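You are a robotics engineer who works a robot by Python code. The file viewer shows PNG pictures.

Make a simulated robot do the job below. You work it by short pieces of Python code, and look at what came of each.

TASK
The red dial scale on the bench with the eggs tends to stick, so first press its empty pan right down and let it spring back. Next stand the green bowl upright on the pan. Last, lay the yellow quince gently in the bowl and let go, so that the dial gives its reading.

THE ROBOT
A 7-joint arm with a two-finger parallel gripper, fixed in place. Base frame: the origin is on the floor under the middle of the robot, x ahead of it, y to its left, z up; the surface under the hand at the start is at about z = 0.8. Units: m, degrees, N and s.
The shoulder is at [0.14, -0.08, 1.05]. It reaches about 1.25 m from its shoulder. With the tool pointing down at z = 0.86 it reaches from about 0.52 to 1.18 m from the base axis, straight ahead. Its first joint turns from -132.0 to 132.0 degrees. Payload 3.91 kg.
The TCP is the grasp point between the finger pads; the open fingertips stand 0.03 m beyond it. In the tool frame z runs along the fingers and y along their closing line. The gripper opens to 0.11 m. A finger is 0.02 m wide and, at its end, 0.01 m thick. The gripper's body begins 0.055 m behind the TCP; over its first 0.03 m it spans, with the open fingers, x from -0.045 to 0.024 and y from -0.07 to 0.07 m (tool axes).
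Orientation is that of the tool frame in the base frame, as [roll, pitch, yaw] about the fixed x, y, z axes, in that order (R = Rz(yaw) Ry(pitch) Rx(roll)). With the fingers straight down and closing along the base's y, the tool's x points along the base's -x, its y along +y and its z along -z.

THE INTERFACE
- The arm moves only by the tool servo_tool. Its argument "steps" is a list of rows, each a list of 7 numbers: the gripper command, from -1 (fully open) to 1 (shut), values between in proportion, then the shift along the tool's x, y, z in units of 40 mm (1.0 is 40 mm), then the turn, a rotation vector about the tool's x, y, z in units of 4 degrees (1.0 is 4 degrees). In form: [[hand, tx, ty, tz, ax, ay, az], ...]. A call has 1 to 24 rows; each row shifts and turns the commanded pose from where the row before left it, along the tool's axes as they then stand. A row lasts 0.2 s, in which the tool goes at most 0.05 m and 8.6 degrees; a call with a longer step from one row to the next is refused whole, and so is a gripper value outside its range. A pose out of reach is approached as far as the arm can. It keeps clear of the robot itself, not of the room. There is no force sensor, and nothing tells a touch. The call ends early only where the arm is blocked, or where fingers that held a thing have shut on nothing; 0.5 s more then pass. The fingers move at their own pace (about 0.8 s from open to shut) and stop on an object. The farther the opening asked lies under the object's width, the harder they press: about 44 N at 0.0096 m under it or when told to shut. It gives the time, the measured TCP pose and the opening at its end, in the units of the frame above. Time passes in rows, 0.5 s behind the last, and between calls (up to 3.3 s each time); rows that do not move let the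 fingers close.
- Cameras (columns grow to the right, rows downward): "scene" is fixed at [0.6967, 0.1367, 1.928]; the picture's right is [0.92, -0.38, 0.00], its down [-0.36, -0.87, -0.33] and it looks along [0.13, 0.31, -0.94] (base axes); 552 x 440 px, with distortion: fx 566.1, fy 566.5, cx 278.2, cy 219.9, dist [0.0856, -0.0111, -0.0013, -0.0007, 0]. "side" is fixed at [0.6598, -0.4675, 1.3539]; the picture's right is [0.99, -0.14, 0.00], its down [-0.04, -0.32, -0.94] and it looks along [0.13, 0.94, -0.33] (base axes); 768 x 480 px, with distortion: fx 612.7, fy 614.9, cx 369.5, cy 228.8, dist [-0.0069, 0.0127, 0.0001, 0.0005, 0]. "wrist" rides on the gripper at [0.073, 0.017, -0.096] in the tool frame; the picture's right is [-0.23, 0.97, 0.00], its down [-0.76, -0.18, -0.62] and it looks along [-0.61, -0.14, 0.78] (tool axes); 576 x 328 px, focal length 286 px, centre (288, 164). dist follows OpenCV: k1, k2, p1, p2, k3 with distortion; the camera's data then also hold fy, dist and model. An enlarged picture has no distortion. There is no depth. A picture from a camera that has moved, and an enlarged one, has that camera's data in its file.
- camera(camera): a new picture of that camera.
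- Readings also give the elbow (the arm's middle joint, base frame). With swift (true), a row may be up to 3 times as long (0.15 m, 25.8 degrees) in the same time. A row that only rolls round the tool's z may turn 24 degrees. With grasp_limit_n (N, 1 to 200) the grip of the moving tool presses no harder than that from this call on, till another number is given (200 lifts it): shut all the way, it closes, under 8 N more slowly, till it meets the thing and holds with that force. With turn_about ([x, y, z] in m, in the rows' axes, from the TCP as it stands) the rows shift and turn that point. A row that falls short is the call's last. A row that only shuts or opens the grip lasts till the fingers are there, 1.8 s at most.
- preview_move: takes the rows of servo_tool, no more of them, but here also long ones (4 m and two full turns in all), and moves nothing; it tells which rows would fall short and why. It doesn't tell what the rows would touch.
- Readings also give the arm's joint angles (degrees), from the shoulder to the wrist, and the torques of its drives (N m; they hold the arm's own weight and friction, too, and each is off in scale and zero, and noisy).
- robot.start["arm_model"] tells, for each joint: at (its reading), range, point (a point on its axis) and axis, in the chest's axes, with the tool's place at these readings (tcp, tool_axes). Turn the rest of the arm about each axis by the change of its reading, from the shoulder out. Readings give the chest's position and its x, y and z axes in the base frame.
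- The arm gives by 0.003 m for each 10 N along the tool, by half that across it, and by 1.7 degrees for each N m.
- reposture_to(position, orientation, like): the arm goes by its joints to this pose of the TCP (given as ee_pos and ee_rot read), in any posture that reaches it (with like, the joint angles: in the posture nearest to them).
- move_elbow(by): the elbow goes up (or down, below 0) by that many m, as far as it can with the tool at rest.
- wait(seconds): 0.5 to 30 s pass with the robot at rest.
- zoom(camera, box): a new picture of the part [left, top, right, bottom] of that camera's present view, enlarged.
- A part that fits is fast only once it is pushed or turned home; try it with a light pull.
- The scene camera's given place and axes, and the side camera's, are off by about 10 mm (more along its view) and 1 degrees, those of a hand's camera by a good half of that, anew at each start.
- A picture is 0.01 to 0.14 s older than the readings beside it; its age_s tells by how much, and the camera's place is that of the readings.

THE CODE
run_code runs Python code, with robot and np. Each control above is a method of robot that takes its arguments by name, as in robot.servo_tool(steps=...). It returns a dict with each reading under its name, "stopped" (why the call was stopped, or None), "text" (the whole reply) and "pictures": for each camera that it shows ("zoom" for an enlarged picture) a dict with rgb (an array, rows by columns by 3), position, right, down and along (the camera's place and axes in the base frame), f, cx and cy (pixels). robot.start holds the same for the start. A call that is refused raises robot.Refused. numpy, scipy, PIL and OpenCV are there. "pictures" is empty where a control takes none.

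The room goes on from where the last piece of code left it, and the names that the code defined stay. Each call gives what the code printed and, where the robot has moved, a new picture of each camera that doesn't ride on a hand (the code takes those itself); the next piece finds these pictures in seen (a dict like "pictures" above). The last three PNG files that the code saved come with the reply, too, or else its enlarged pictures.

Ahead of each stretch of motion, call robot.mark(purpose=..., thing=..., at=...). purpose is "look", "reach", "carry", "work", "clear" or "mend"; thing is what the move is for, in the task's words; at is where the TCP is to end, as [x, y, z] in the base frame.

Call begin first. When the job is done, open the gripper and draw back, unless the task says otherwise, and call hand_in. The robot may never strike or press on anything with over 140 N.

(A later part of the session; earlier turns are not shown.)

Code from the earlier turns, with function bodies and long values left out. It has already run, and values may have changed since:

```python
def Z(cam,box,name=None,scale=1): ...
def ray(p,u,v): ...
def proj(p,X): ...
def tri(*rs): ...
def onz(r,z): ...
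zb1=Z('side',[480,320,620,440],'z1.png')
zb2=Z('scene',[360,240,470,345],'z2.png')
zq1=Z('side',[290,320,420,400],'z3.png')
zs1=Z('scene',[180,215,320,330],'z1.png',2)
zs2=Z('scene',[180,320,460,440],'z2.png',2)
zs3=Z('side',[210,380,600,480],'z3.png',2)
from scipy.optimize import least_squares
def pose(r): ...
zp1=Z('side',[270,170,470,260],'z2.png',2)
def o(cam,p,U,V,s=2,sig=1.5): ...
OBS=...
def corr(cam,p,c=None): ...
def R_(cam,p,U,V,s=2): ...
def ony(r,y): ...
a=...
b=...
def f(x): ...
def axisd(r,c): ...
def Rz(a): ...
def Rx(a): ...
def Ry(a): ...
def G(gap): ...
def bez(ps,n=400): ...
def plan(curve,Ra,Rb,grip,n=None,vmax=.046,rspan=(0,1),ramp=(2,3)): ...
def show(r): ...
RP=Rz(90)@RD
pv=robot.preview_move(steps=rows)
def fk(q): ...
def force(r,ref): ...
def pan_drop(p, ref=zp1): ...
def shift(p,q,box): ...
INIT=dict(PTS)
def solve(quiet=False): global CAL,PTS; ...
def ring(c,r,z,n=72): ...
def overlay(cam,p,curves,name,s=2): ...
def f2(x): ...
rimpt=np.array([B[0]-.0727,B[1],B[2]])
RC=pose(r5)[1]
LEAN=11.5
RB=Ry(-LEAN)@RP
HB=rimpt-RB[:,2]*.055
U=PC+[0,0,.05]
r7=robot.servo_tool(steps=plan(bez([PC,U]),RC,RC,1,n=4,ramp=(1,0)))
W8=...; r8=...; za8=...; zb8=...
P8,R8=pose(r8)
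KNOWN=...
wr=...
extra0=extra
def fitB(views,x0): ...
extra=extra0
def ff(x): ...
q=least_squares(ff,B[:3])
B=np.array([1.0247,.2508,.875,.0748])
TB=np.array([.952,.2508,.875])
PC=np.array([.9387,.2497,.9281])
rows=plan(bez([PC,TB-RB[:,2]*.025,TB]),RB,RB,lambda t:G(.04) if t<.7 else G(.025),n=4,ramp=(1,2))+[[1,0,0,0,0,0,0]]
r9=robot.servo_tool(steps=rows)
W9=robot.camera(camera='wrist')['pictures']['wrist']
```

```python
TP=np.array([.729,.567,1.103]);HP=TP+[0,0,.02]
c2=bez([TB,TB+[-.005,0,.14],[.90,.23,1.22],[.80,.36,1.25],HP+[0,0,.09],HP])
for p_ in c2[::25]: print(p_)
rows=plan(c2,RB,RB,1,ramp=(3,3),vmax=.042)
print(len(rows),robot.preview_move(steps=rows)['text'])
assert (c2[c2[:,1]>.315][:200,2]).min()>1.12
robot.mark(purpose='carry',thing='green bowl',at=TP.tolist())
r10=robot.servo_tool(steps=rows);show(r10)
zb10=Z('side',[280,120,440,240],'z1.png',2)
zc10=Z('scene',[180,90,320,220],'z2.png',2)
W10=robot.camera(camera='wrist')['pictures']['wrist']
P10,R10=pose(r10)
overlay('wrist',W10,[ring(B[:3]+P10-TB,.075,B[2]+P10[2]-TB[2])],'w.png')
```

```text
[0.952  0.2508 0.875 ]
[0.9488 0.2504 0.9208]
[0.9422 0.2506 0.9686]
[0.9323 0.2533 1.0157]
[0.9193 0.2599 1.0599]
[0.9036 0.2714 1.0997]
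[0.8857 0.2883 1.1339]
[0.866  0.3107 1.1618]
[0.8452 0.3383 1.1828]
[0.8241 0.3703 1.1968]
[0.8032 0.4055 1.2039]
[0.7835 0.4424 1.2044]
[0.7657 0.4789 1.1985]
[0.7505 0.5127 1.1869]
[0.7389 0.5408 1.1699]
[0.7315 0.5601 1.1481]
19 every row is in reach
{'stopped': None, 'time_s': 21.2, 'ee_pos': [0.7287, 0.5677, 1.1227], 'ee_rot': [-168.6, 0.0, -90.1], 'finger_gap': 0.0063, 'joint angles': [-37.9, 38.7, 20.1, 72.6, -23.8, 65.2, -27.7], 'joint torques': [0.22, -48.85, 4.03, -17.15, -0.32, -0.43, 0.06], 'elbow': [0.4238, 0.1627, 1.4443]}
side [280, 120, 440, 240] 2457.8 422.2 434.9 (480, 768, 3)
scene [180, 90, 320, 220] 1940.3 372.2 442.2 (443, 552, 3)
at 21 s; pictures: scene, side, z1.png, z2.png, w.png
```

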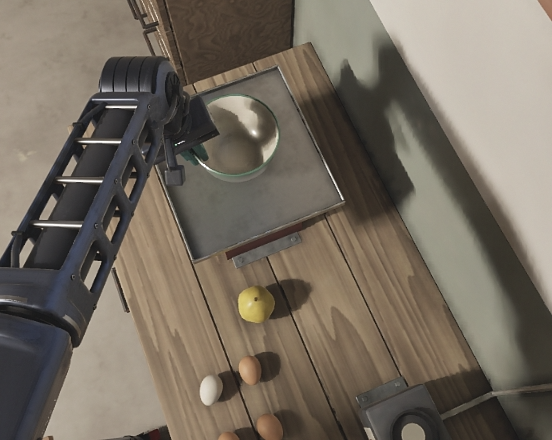

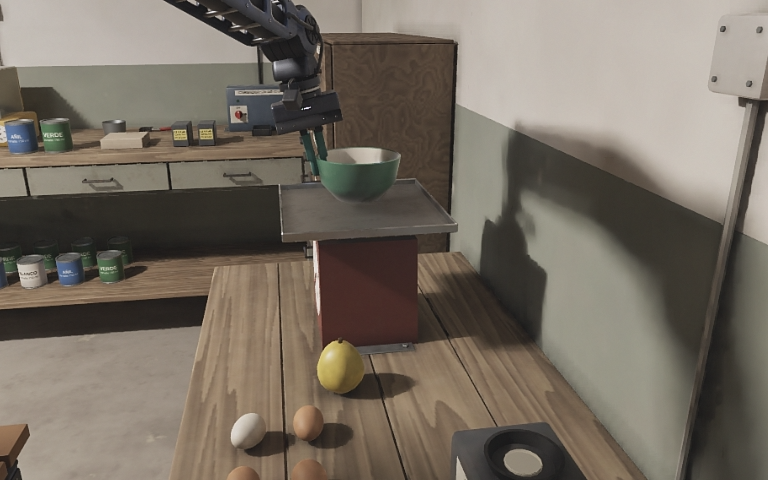

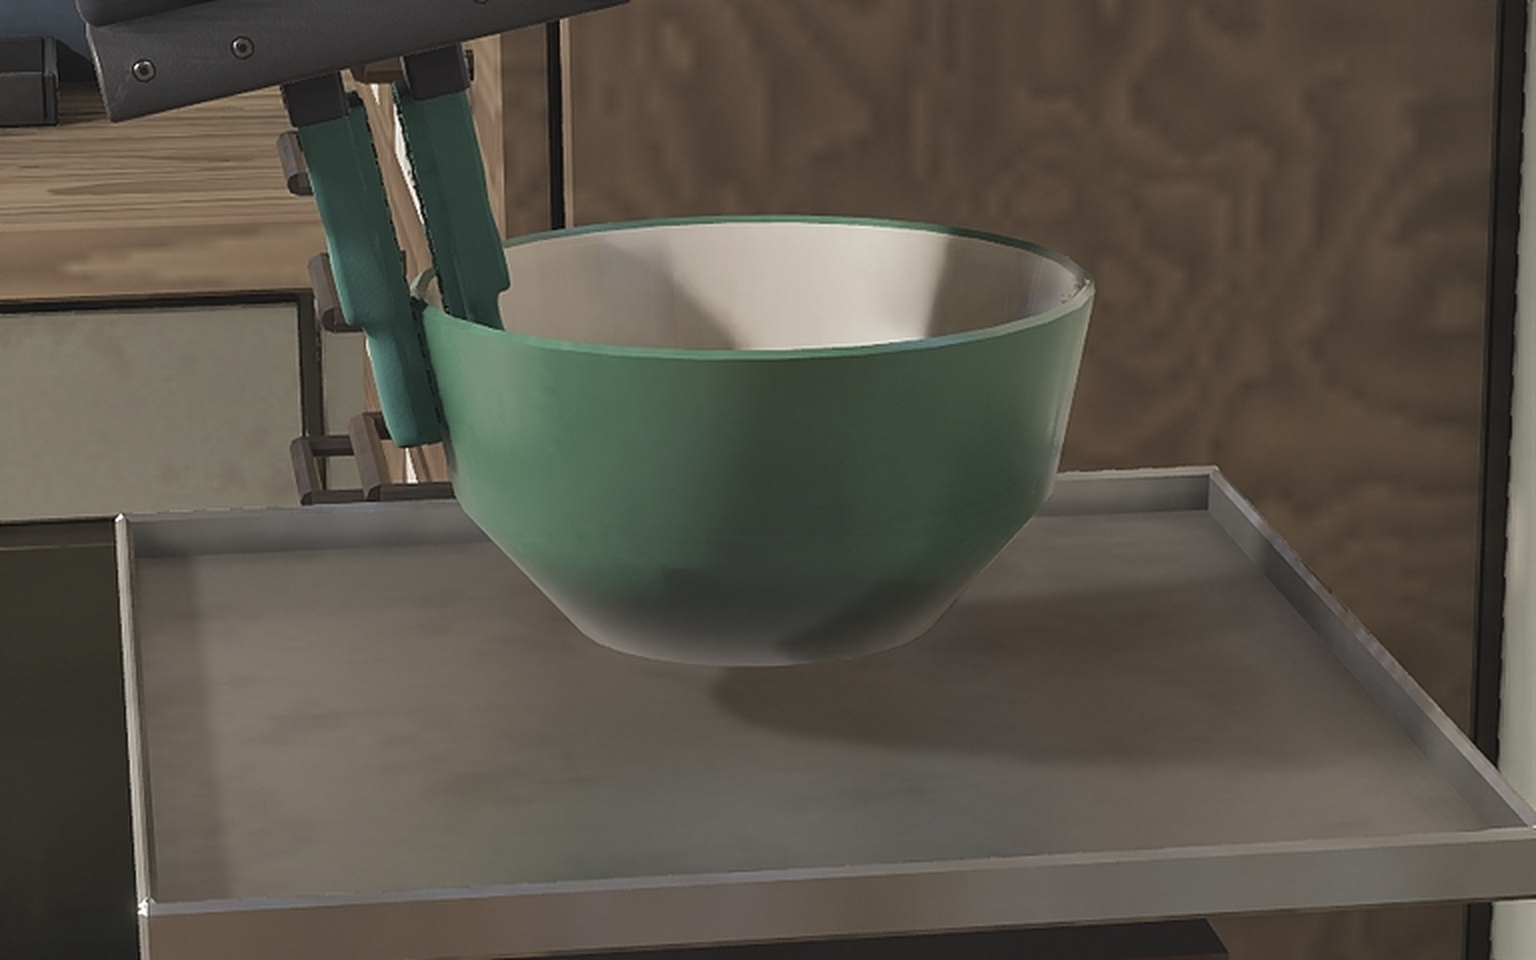

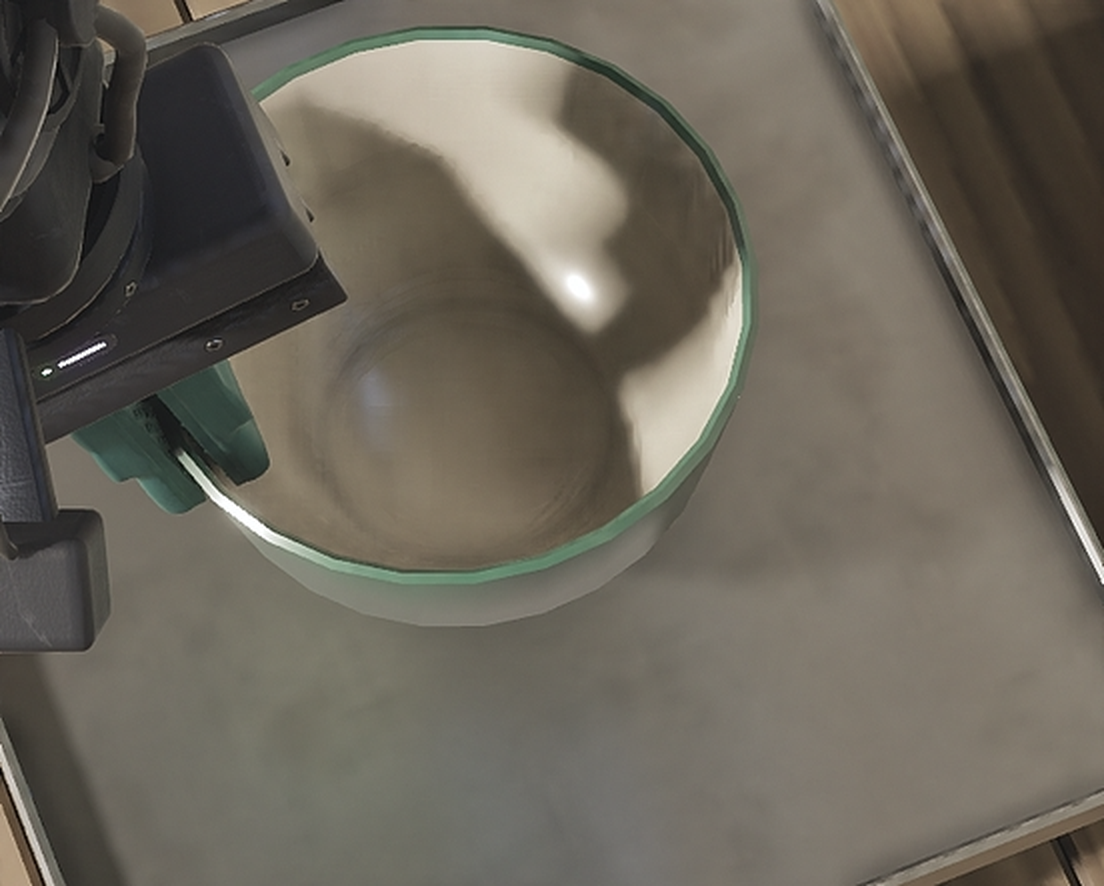

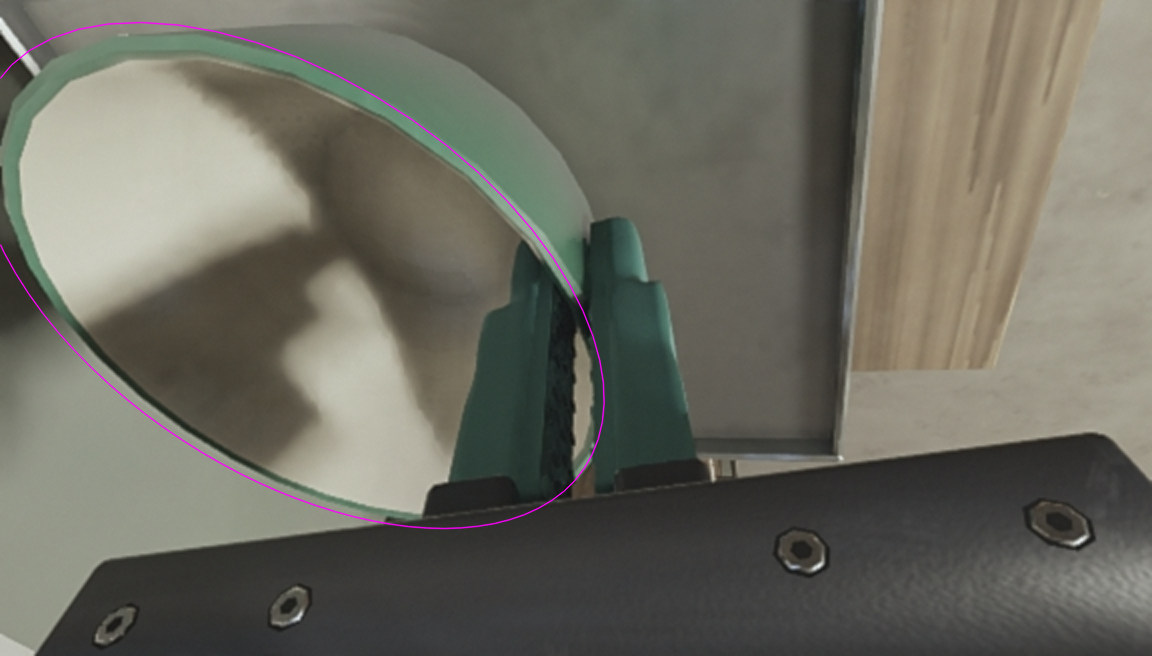

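```python
a10=[(412,292),(430,270),(520,237),(640,219),(760,214),(900,219),(1010,238),(1075,262),(1096,288),(1075,312),(1010,336),(890,355),(740,361),(600,353),(490,335),(435,315)]
b10=[(253,92),(290,66),(345,42),(415,28),(490,26),(555,38),(615,62),(668,98),(710,147),(742,205),(756,265),(755,330),(741,392),(710,450),(666,501),(610,542),(548,570),(475,585),(400,584),(335,570),(275,545)]
B10=fitB([('side',zb10,a10,2),('scene',zc10,b10,2)],[.8,.57,1.12,.075]);print(B10)
B10=B10[0]
bot=[(590,640),(640,657),(700,665),(760,667),(830,662),(900,646),(930,628)]
def ff(x): return [np.linalg.norm(onz(R_('side',zb10,u,v),x[1])[:2]-B10[:2])-x[0] for u,v in bot]
q=least_squares(ff,[.04,1.05]);print('foot',q.x,np.abs(q.fun).max())
def ff(x): return [np.linalg.norm(onz(R_('side',zb10,u,v),x[1])[:2]-B10[:2])-x[0] for u,v in [(456,497),(464,514),(1052,492),(1035,514)]]+[np.linalg.norm(onz(R_('scene',zc10,u,v),x[1])[:2]-B10[:2])-x[0] for u,v in [(360,612),(420,625),(485,625),(545,612),(602,588),(650,552)]]
q2=least_squares(ff,[.065,1.08]);print('knee',q2.x,np.abs(q2.fun).max())
dz=float(np.clip(q.x[1]-1.0275+.0012,.019,.024));print(dz)
r11=robot.servo_tool(steps=plan(bez([HP,HP-[0,0,dz]]),RB,RB,1,n=5,ramp=(0,4)));show(r11)
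PC=HP-[0,0,dz]
za11=Z('side',[270,170,470,260],'z1.png',2);print(pan_drop(za11))
```

```text
(array([0.8012, 0.5698, 1.1222, 0.0747]), np.float64(0.0023637304601195758))
foot [0.0403 1.0467] 0.0007520649833717349
knee [0.0656 1.0761] 0.0008109355376822447
0.02044168472728338
{'stopped': None, 'time_s': 22.4, 'ee_pos': [0.7287, 0.5678, 1.1026], 'ee_rot': [-168.6, 0.0, -90.1], 'finger_gap': 0.0063, 'joint angles': [-38.0, 39.3, 19.8, 73.8, -24.1, 63.5, -27.1], 'joint torques': [-0.96, -49.52, 4.02, -16.87, -0.32, -0.35, 0.18], 'elbow': [0.4258, 0.1642, 1.4412]}
side [270, 170, 470, 260] 2352.9 382.1 292.8 (480, 768, 3)
(np.float64(307.13), np.float64(307.45), np.float64(0.00014))
at 22 s; pictures: scene, side, z1.png
```

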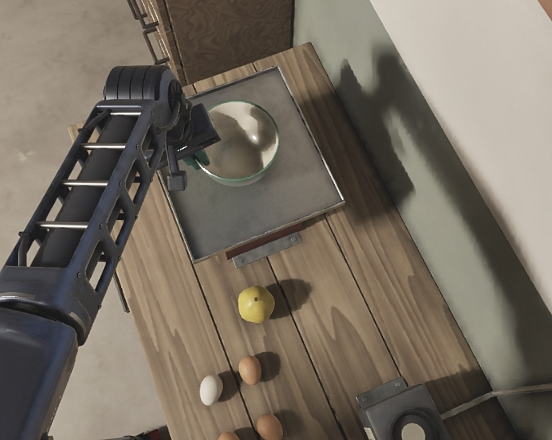

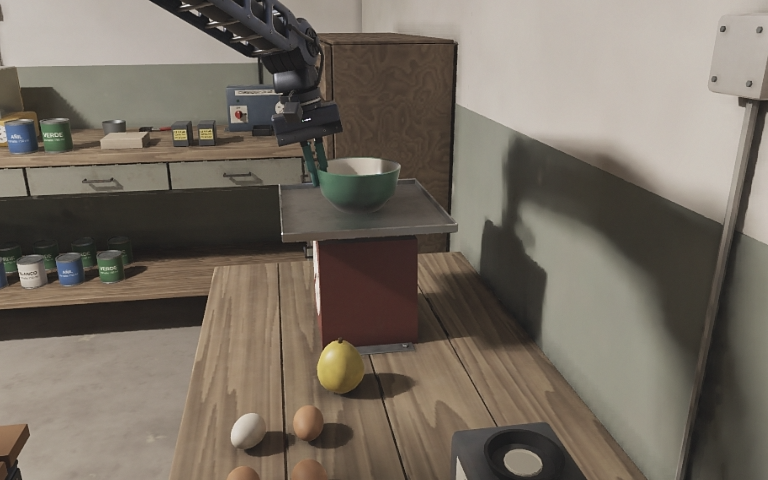

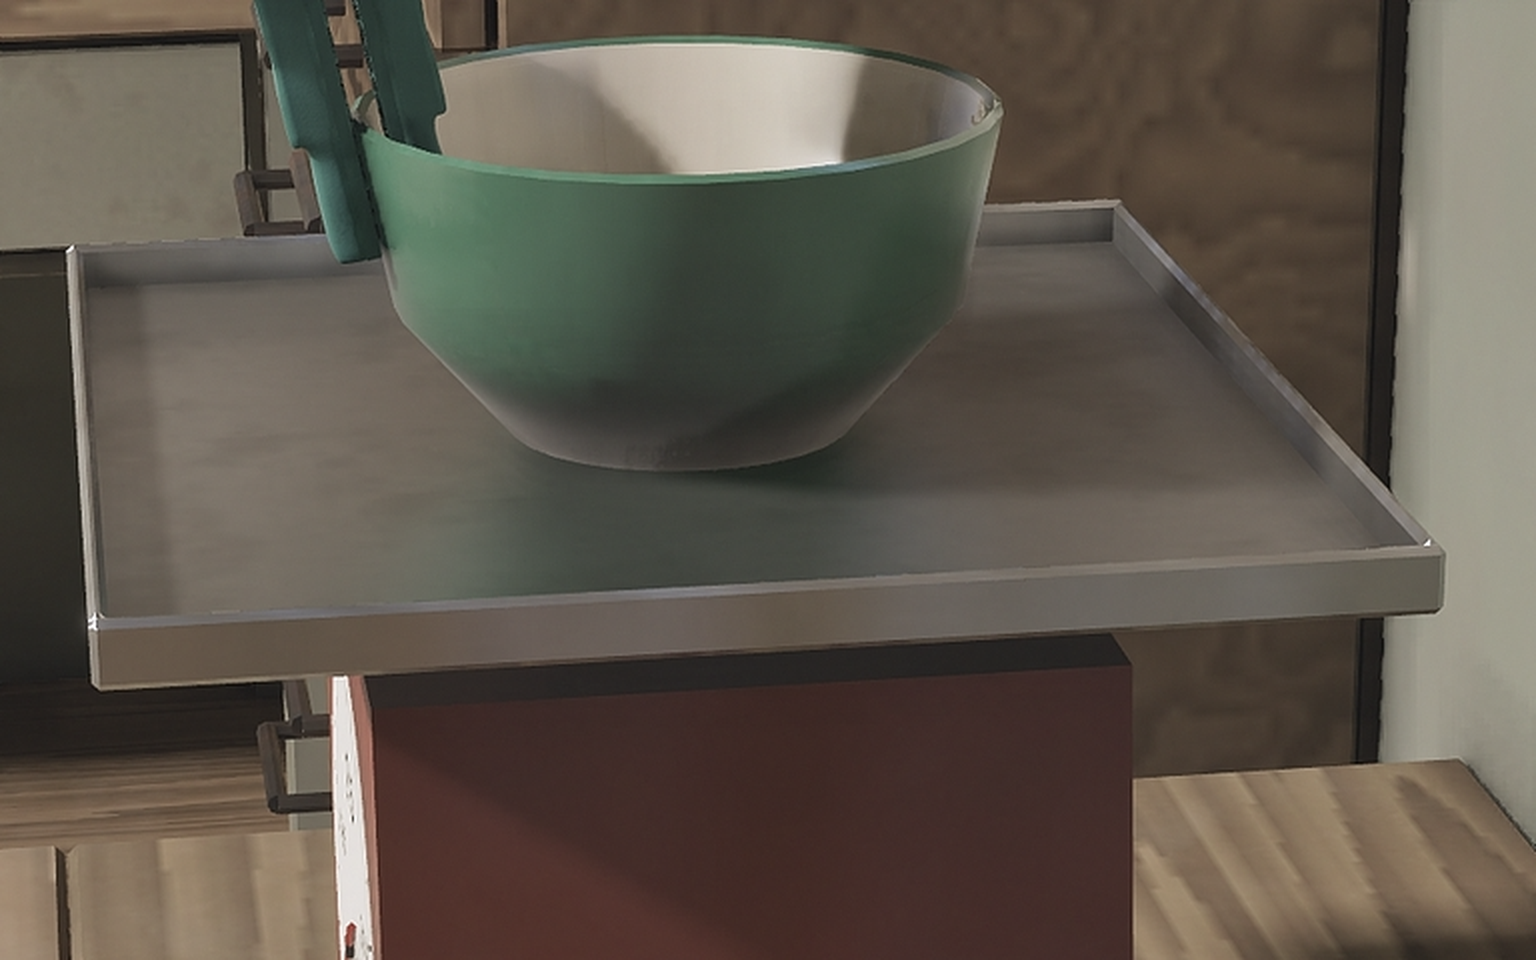

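```python
qs=np.array([onz(R_('scene',zs1,*uv),.836) for uv in [(459,668),(470,605),(505,577),(580,545),(625,543),(670,565),(725,625),(745,675),(735,725),(690,800),(660,824),(615,832),(545,820),(490,790),(466,735)]])
QC=np.r_[(qs.max(0)+qs.min(0))[:2]/2,.835];print(QC);print((qs-QC)[:,:2].T)
RQ=Rx(15)@RP;print(RQ)
TQ=QC-RQ[:,2]*.020
HQ=TQ-RQ[:,2]*.07
S=PC-[0,0,.0015]
U=S-RB[:,2]*.06
c3=bez([U,U+[0,-.02,.02],[.725,.42,1.20],[.738,.27,1.17],HQ-RQ[:,2]*.13,HQ])
for p_ in c3[::25]: print(p_)
seat=plan(bez([PC,S]),RB,RB,1,n=1)
up=[[G(.03),0,0,0,0,0,0]]+plan(bez([S,U]),RB,RB,G(.03),n=3,ramp=(2,0))
go=plan(c3,RB,RQ,lambda t:G(.03) if t<.2 else G(.10),rspan=(.05,.75),ramp=(0,3))
print(len(seat+up+go),robot.preview_move(steps=seat+up+go)['text'])
```

```text
[0.7387 0.353  0.835 ]
[[-0.0312 -0.0226 -0.0116  0.0094  0.0203  0.0288  0.0359  0.0356  0.0283
   0.0104  0.0011 -0.0102 -0.0254 -0.0354 -0.0359]
 [ 0.0196  0.0337  0.037   0.0373  0.0333  0.0234  0.0034 -0.0106 -0.0214
  -0.0346 -0.0373 -0.0347 -0.0251 -0.0126  0.0028]]
[[-0.     -1.      0.    ]
 [-0.9659  0.      0.2588]
 [-0.2588  0.     -0.9659]]
[0.717  0.567  1.1599]
[0.7173 0.5567 1.166 ]
[0.7182 0.5394 1.1714]
[0.7196 0.5166 1.1754]
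[0.7213 0.4897 1.1774]
[0.7234 0.4606 1.1766]
[0.7256 0.4307 1.1727]
[0.7279 0.4016 1.165 ]
[0.7302 0.3749 1.1534]
[0.7323 0.3517 1.1376]
[0.7342 0.333  1.1175]
[0.7357 0.3196 1.093 ]
[0.737  0.3119 1.0645]
[0.7379 0.3098 1.0324]
[0.7384 0.3129 0.9971]
[0.7386 0.3203 0.9594]
17 every row is in reach
at 22 s; pictures: scene, side
```

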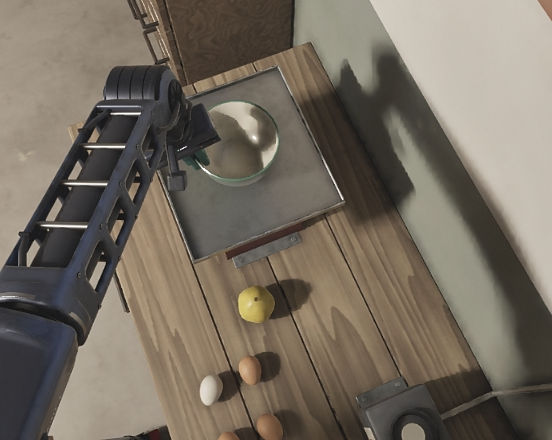

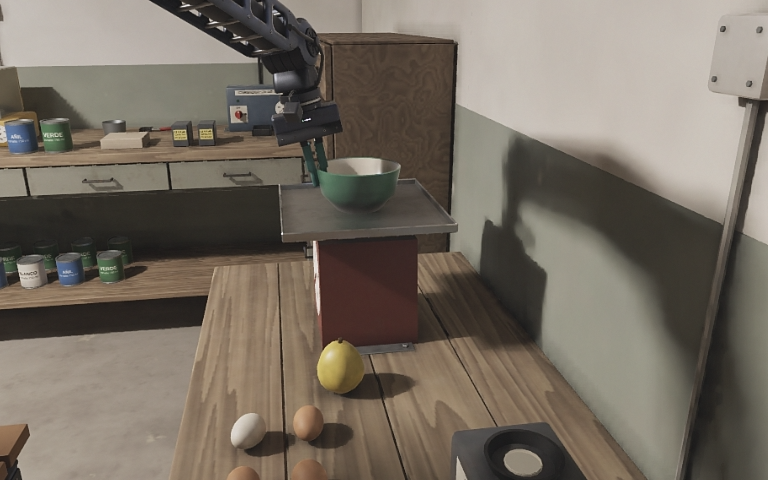

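```python
QG=QC+[0,-.003,0]
TQ=QG-RQ[:,2]*.020;HQ=TQ-RQ[:,2]*.07
U=S-RB[:,2]*.055
robot.mark(purpose='clear',thing='green bowl',at=U.tolist())
r12=robot.servo_tool(steps=seat+[[G(.03),0,0,0,0,0,0]]+plan(bez([S,U]),RB,RB,G(.03),n=3,ramp=(1,0)));show(r12)
if r12['stopped'] is None:
    c3=bez([U,U+[0,-.02,.025],[.725,.42,1.20],[.738,.27,1.17],HQ-RQ[:,2]*.13,HQ])
    robot.mark(purpose='reach',thing='yellow quince',at=TQ.tolist())
    r13=robot.servo_tool(steps=plan(c3,RB,RQ,lambda t:G(.03) if t<.2 else G(.10),rspan=(.05,.75),ramp=(1,3)));show(r13)
    zq13=Z('side',[250,250,450,410],'z1.png',2)
    zc13=Z('scene',[180,90,320,220],'z2.png',2)
    W13=robot.camera(camera='wrist')['pictures']['wrist']
    overlay('wrist',W13,[np.vstack([qs,qs[:1]]),ring(PTS['stem'],.003,PTS['stem'][2]),ring(PTS['boltL'],.004,PTS['boltL'][2]),ring(PTS['boltR'],.004,PTS['boltR'][2])],'w.png')
```

```text
{'stopped': None, 'time_s': 24.4, 'ee_pos': [0.718, 0.5669, 1.1541], 'ee_rot': [-168.5, 0.1, -90.1], 'finger_gap': 0.0305, 'joint angles': [-38.2, 36.9, 20.4, 72.0, -23.2, 67.5, -27.9], 'joint torques': [0.08, -45.46, 4.07, -16.26, 0.15, -0.2, 0.03], 'elbow': [0.4123, 0.156, 1.4597]}
{'stopped': None, 'time_s': 27.3, 'ee_pos': [0.7378, 0.3262, 0.9221], 'ee_rot': [-179.8, 15.1, -89.9], 'finger_gap': 0.0994, 'joint angles': [-11.2, 36.5, 25.4, 106.1, -4.0, 32.2, -55.7], 'joint torques': [-0.59, -39.82, 4.94, -11.29, 0.19, -0.32, 0.08], 'elbow': [0.4842, 0.0103, 1.4589]}
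side [250, 250, 450, 410] 1843.0 442.8 -63.7 (480, 768, 3)
scene [180, 90, 320, 220] 1940.3 372.2 442.2 (443, 552, 3)
at 27 s; pictures: scene, side, z1.png, z2.png, w.png
```

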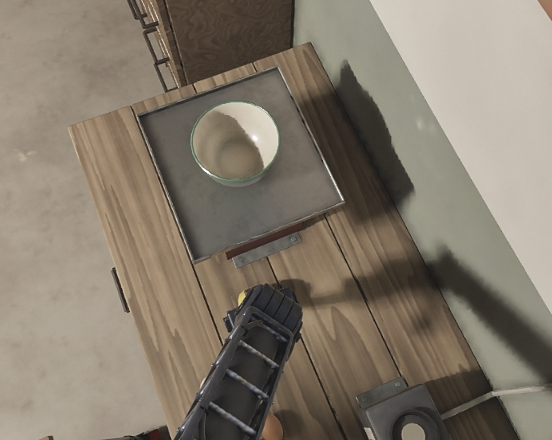

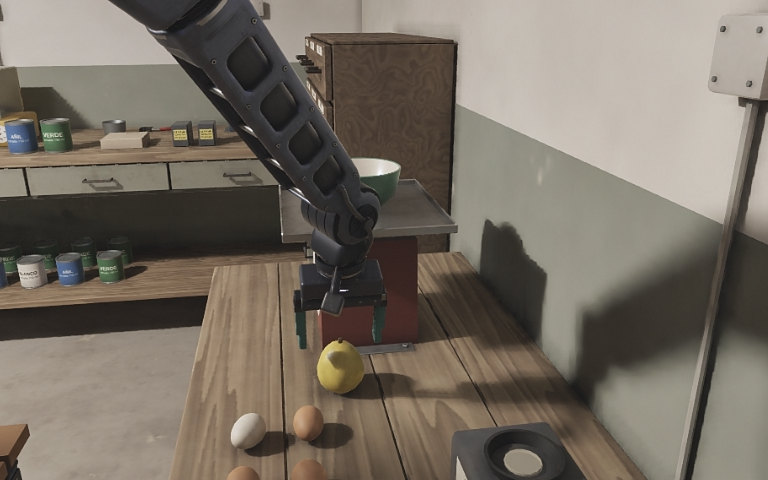

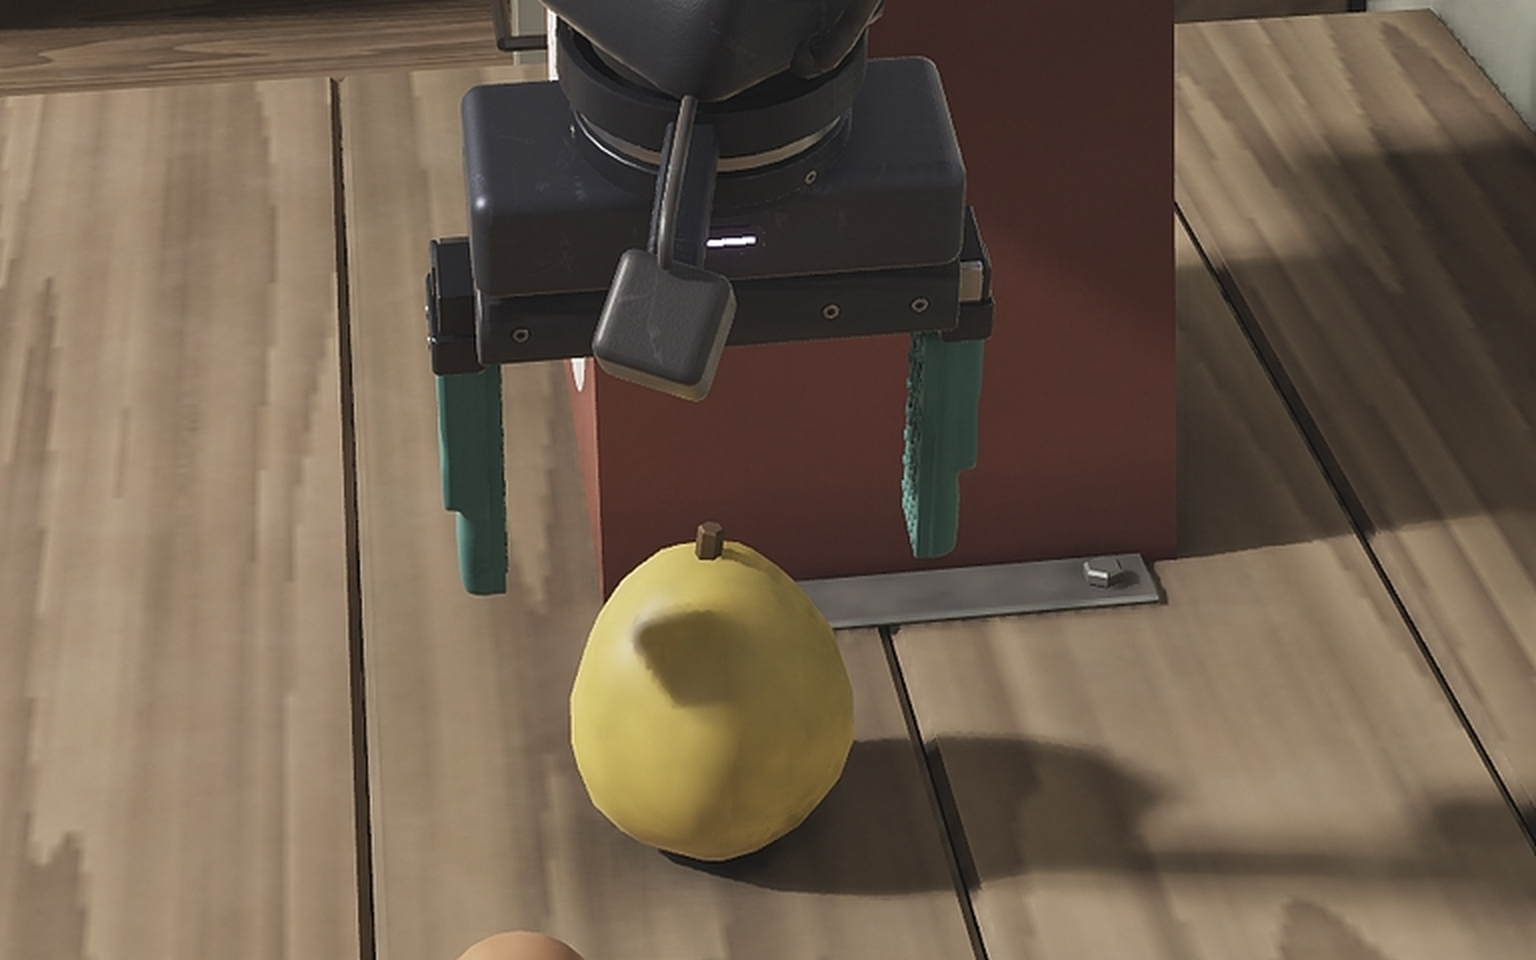

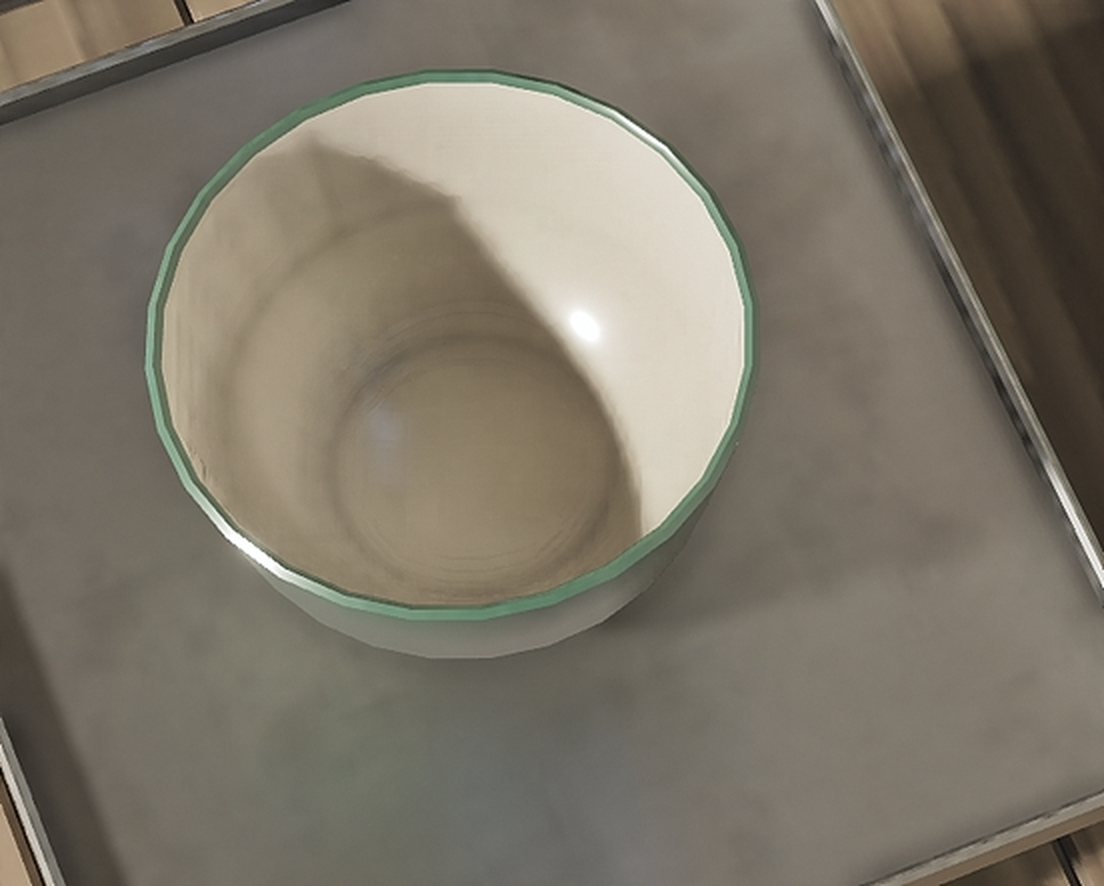

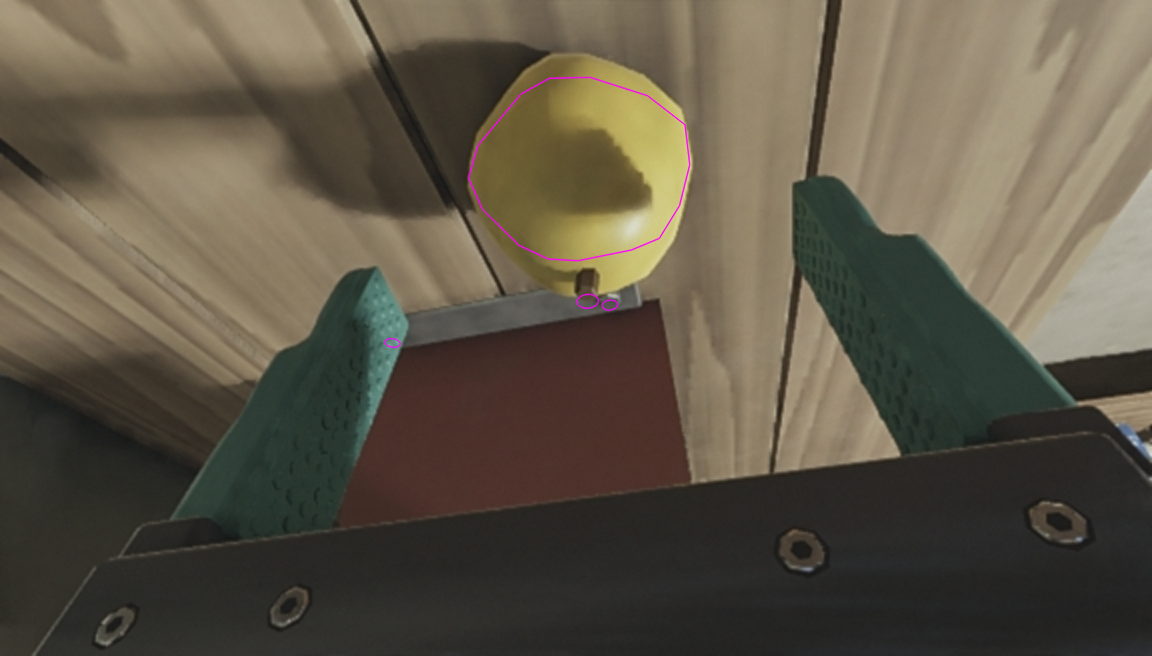

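```python
print('stem',tri(R_('wrist',W13,587,290),R_('side',zq1,297,109,1),R_('scene',zs1,596,646)))
TQ=TQ+[0,-.001,-.001]
robot.mark(purpose='reach',thing='yellow quince',at=TQ.tolist())
r14=robot.servo_tool(steps=plan(bez([HQ,TQ]),RQ,RQ,G(.10),n=4,ramp=(1,2))+[[1,0,0,0,0,0,0]],grasp_limit_n=20);show(r14)
zq14=Z('side',[250,250,450,410],'z1.png',2)
W14=robot.camera(camera='wrist')['pictures']['wrist']
overlay('wrist',W14,[np.vstack([qs,qs[:1]]),ring(PTS['stem'],.003,PTS['stem'][2])],'w.png')
b13=[(145,372),(148,312),(165,252),(196,195),(240,147),(295,108),(358,82),(425,69),(495,70),(560,84),(622,110),(673,149),(715,197),(745,253),(759,312),(756,372),(737,440),(711,495),(665,545),(610,585),(545,608),(473,620),(400,617),(335,603),(275,577),(222,537),(183,490),(156,432)]
def ff(x): return [np.linalg.norm(onz(R_('scene',zc13,u,v),1.1005)[:2]-x[:2])-x[2] for u,v in b13]
q=least_squares(ff,[.8,.57,.075]);print('bowl on pan',q.x,np.abs(q.fun).max());BP=q.x
```

```text
stem (array([0.7397, 0.3534, 0.8861]), [0.0019528355137890798, 0.0015680667566818573, 0.0005454238486689745])
{'stopped': None, 'time_s': 31.5, 'ee_pos': [0.7382, 0.3438, 0.8536], 'ee_rot': [-179.9, 15.0, -89.9], 'finger_gap': 0.0685, 'joint angles': [-14.3, 42.4, 23.2, 105.1, -5.9, 27.2, -54.2], 'joint torques': [0.27, -45.36, 6.19, -12.24, 0.4, -0.28, 0.03], 'elbow': [0.5191, 0.0332, 1.4205]}
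side [250, 250, 450, 410] 1843.0 442.8 -63.7 (480, 768, 3)
bowl on pan [0.8005 0.5707 0.0753] 0.0012352255710876836
at 32 s; pictures: scene, side, z1.png, w.png
```

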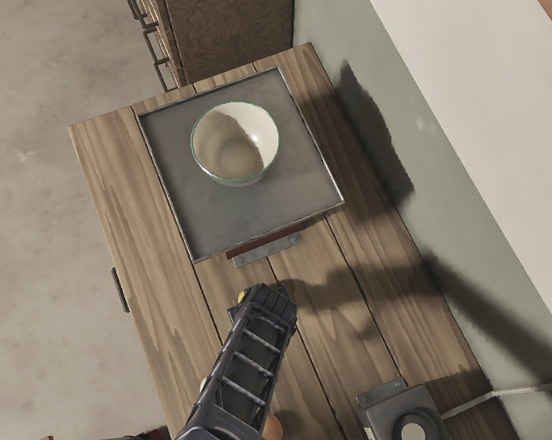

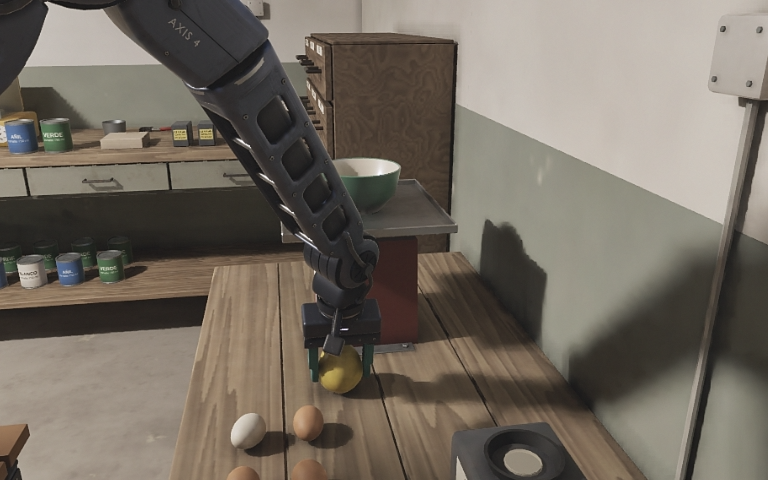

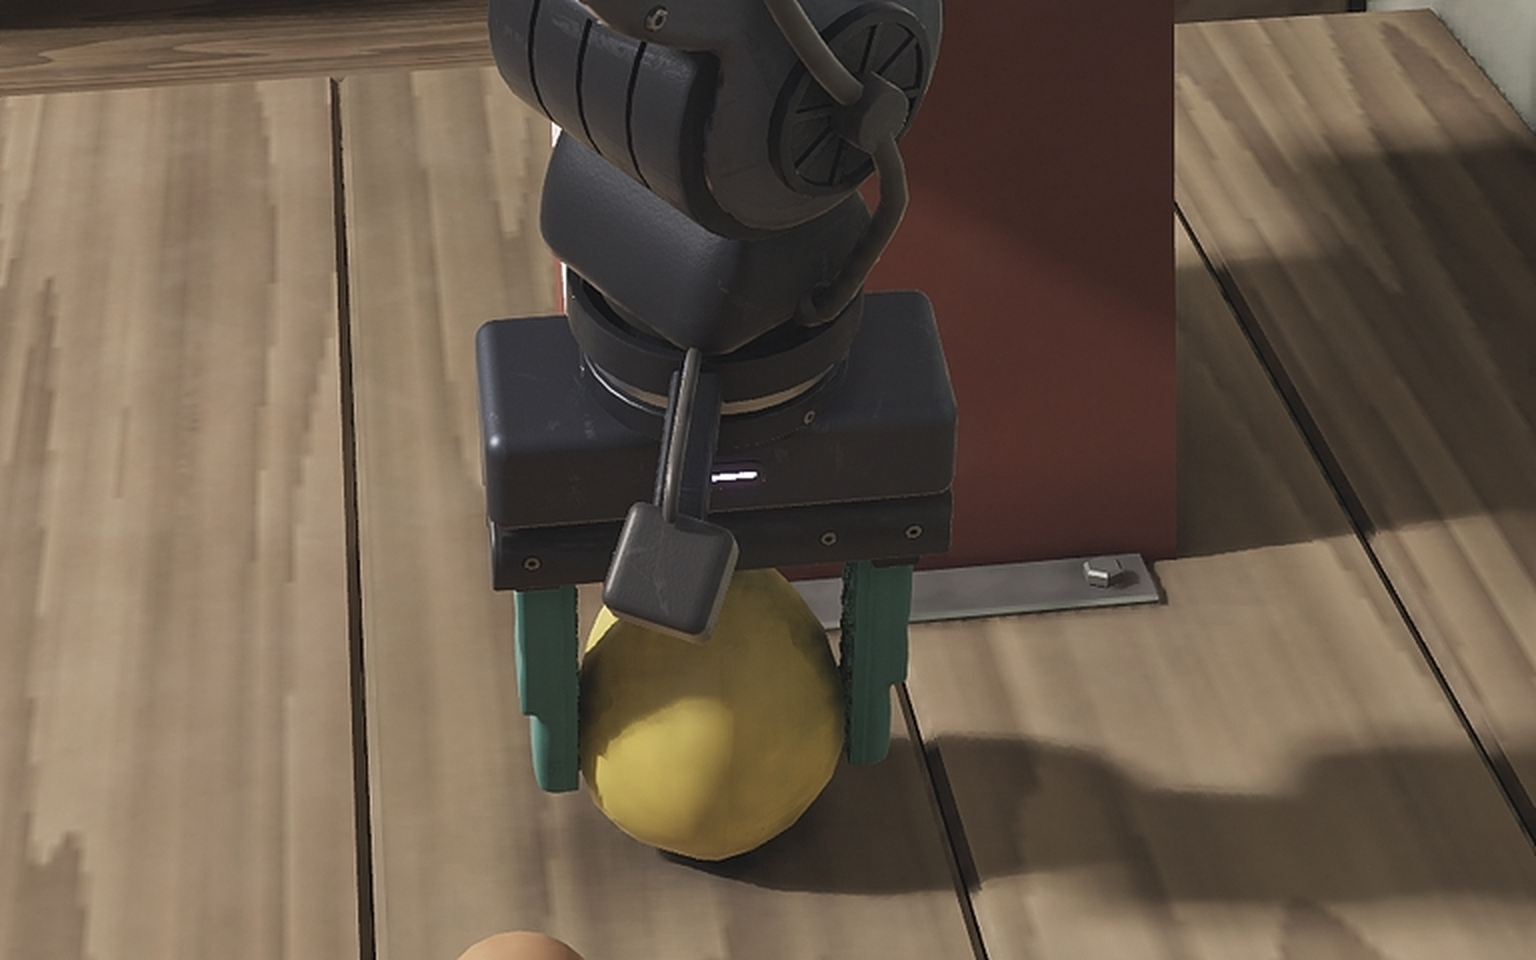

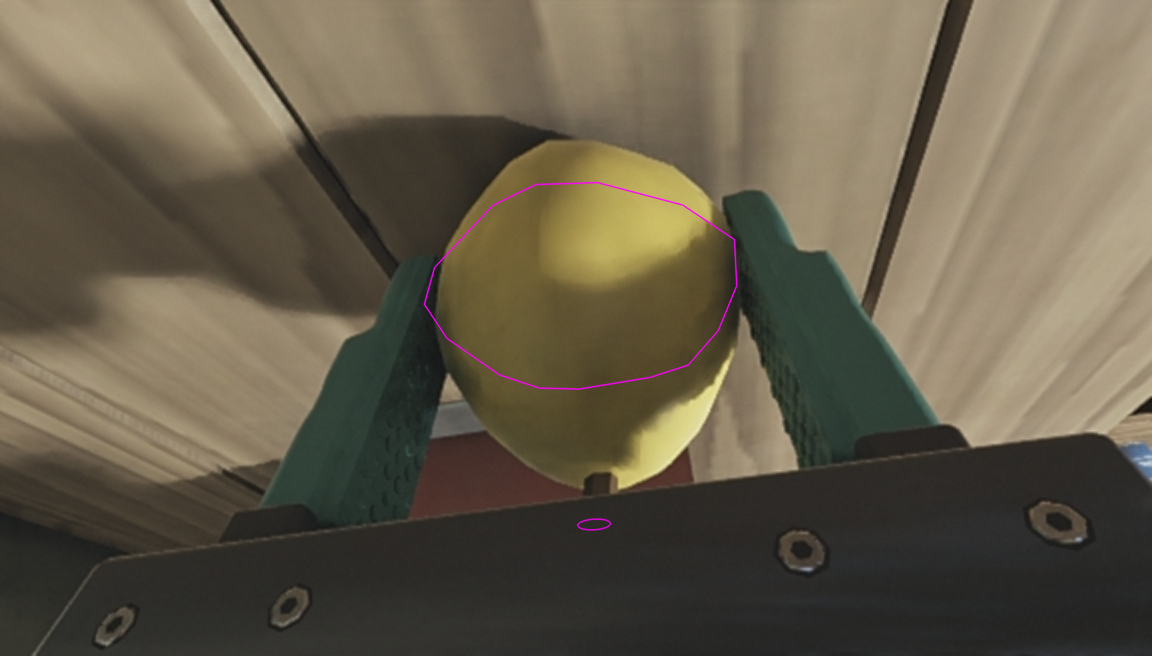

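```python
TL=np.array([.8005,.5615,1.0855]);HL=TL+[0,0,.022]
c4=bez([TQ,TQ+[0,-.03,.14],[.745,.26,1.17],[.77,.40,1.30],[.80,.56,1.28],HL+[0,0,.11],HL])
for p_ in c4[::25]: print(p_)
assert c4[c4[:,2]<1.11][:150,1].max()<.355 and c4[(c4[:,1]>.44)&(c4[:,1]<.545),2].min()>1.178
rows=plan(c4,RQ,RQ,1,ramp=(3,4),vmax=.042)
pv=robot.preview_move(steps=rows)['text'];print(len(rows),pv);assert 'every row' in pv
robot.mark(purpose='carry',thing='yellow quince',at=TL.tolist())
r15=robot.servo_tool(steps=rows);show(r15)
za15=Z('side',[270,170,470,260]);print(pan_drop(za15))
zb15=Z('side',[280,120,440,240],'z1.png',2)
zc15=Z('scene',[180,90,320,220],'z2.png',2)
W15=robot.camera(camera='wrist')['pictures']['wrist']
overlay('wrist',W15,[np.vstack([qs,qs[:1]])+HL-TQ,ring(BP,.0748,1.101),ring(BP,.038,1.031)],'w.png')
```

```text
[0.7387 0.3439 0.8533]
[0.7391 0.3322 0.9077]
[0.7405 0.3229 0.9639]
[0.7432 0.3195 1.0195]
[0.747  0.3239 1.0722]
[0.752  0.3366 1.12  ]
[0.7579 0.3569 1.1611]
[0.7644 0.3834 1.1944]
[0.7712 0.414  1.2188]
[0.778  0.4463 1.2339]
[0.7843 0.4778 1.2396]
[0.7899 0.5061 1.2362]
[0.7943 0.5293 1.2242]
[0.7976 0.5462 1.2044]
[0.7995 0.5564 1.1777]
[0.8004 0.5608 1.1446]
Traceback (most recent call last):
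  File "code27", line 5, in <module>
    assert c4[c4[:,2]<1.11][:150,1].max()<.355 and c4[(c4[:,1]>.44)&(c4[:,1]<.545),2].min()>1.178
           ^^^^^^^^^^^^^^^^^^^^^^^^^^^^^^^^^^^^^^^^^^^^^^^^^^^^^^^^^^^^^^^^^^^^^^^^^^^^^^^^^^^^^^
AssertionError
at 32 s; pictures: none, as the robot has not moved
```

```python
h=c4[:200]
assert h[h[:,2]<1.11][:,1].max()<.355 and c4[(c4[:,1]>.44)&(c4[:,1]<.545),2].min()>1.178
rows=plan(c4,RQ,RQ,1,ramp=(3,4),vmax=.042)
pv=robot.preview_move(steps=rows)['text'];print(len(rows),pv);assert 'every row' in pv
robot.mark(purpose='carry',thing='yellow quince',at=TL.tolist())
r15=robot.servo_tool(steps=rows);show(r15)
za15=Z('side',[270,170,470,260]);print(pan_drop(za15))
zb15=Z('side',[280,120,440,240],'z1.png',2)
zc15=Z('scene',[180,90,320,220],'z2.png',2)
W15=robot.camera(camera='wrist')['pictures']['wrist']
overlay('wrist',W15,[np.vstack([qs,qs[:1]])+HL-TQ,ring(BP,.0748,1.101),ring(BP,.038,1.031)],'w.png')
```

```text
20 every row is in reach
{'stopped': None, 'time_s': 36.1, 'ee_pos': [0.7998, 0.5602, 1.1096], 'ee_rot': [-179.9, 15.0, -89.9], 'finger_gap': 0.0685, 'joint angles': [-27.5, 44.5, 26.9, 66.0, -9.3, 62.0, -40.9], 'joint torques': [-0.51, -51.58, 6.15, -17.09, 0.41, -0.35, 0.15], 'elbow': [0.4925, 0.1254, 1.4082]}
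side [270, 170, 470, 260] 2352.9 382.1 292.8 (480, 768, 3)
(np.float64(307.13), np.float64(309.65), np.float64(0.00112))
side [280, 120, 440, 240] 2457.8 422.2 434.9 (480, 768, 3)
scene [180, 90, 320, 220] 1940.3 372.2 442.2 (443, 552, 3)
at 36 s; pictures: scene, side, z1.png, z2.png, w.png
```

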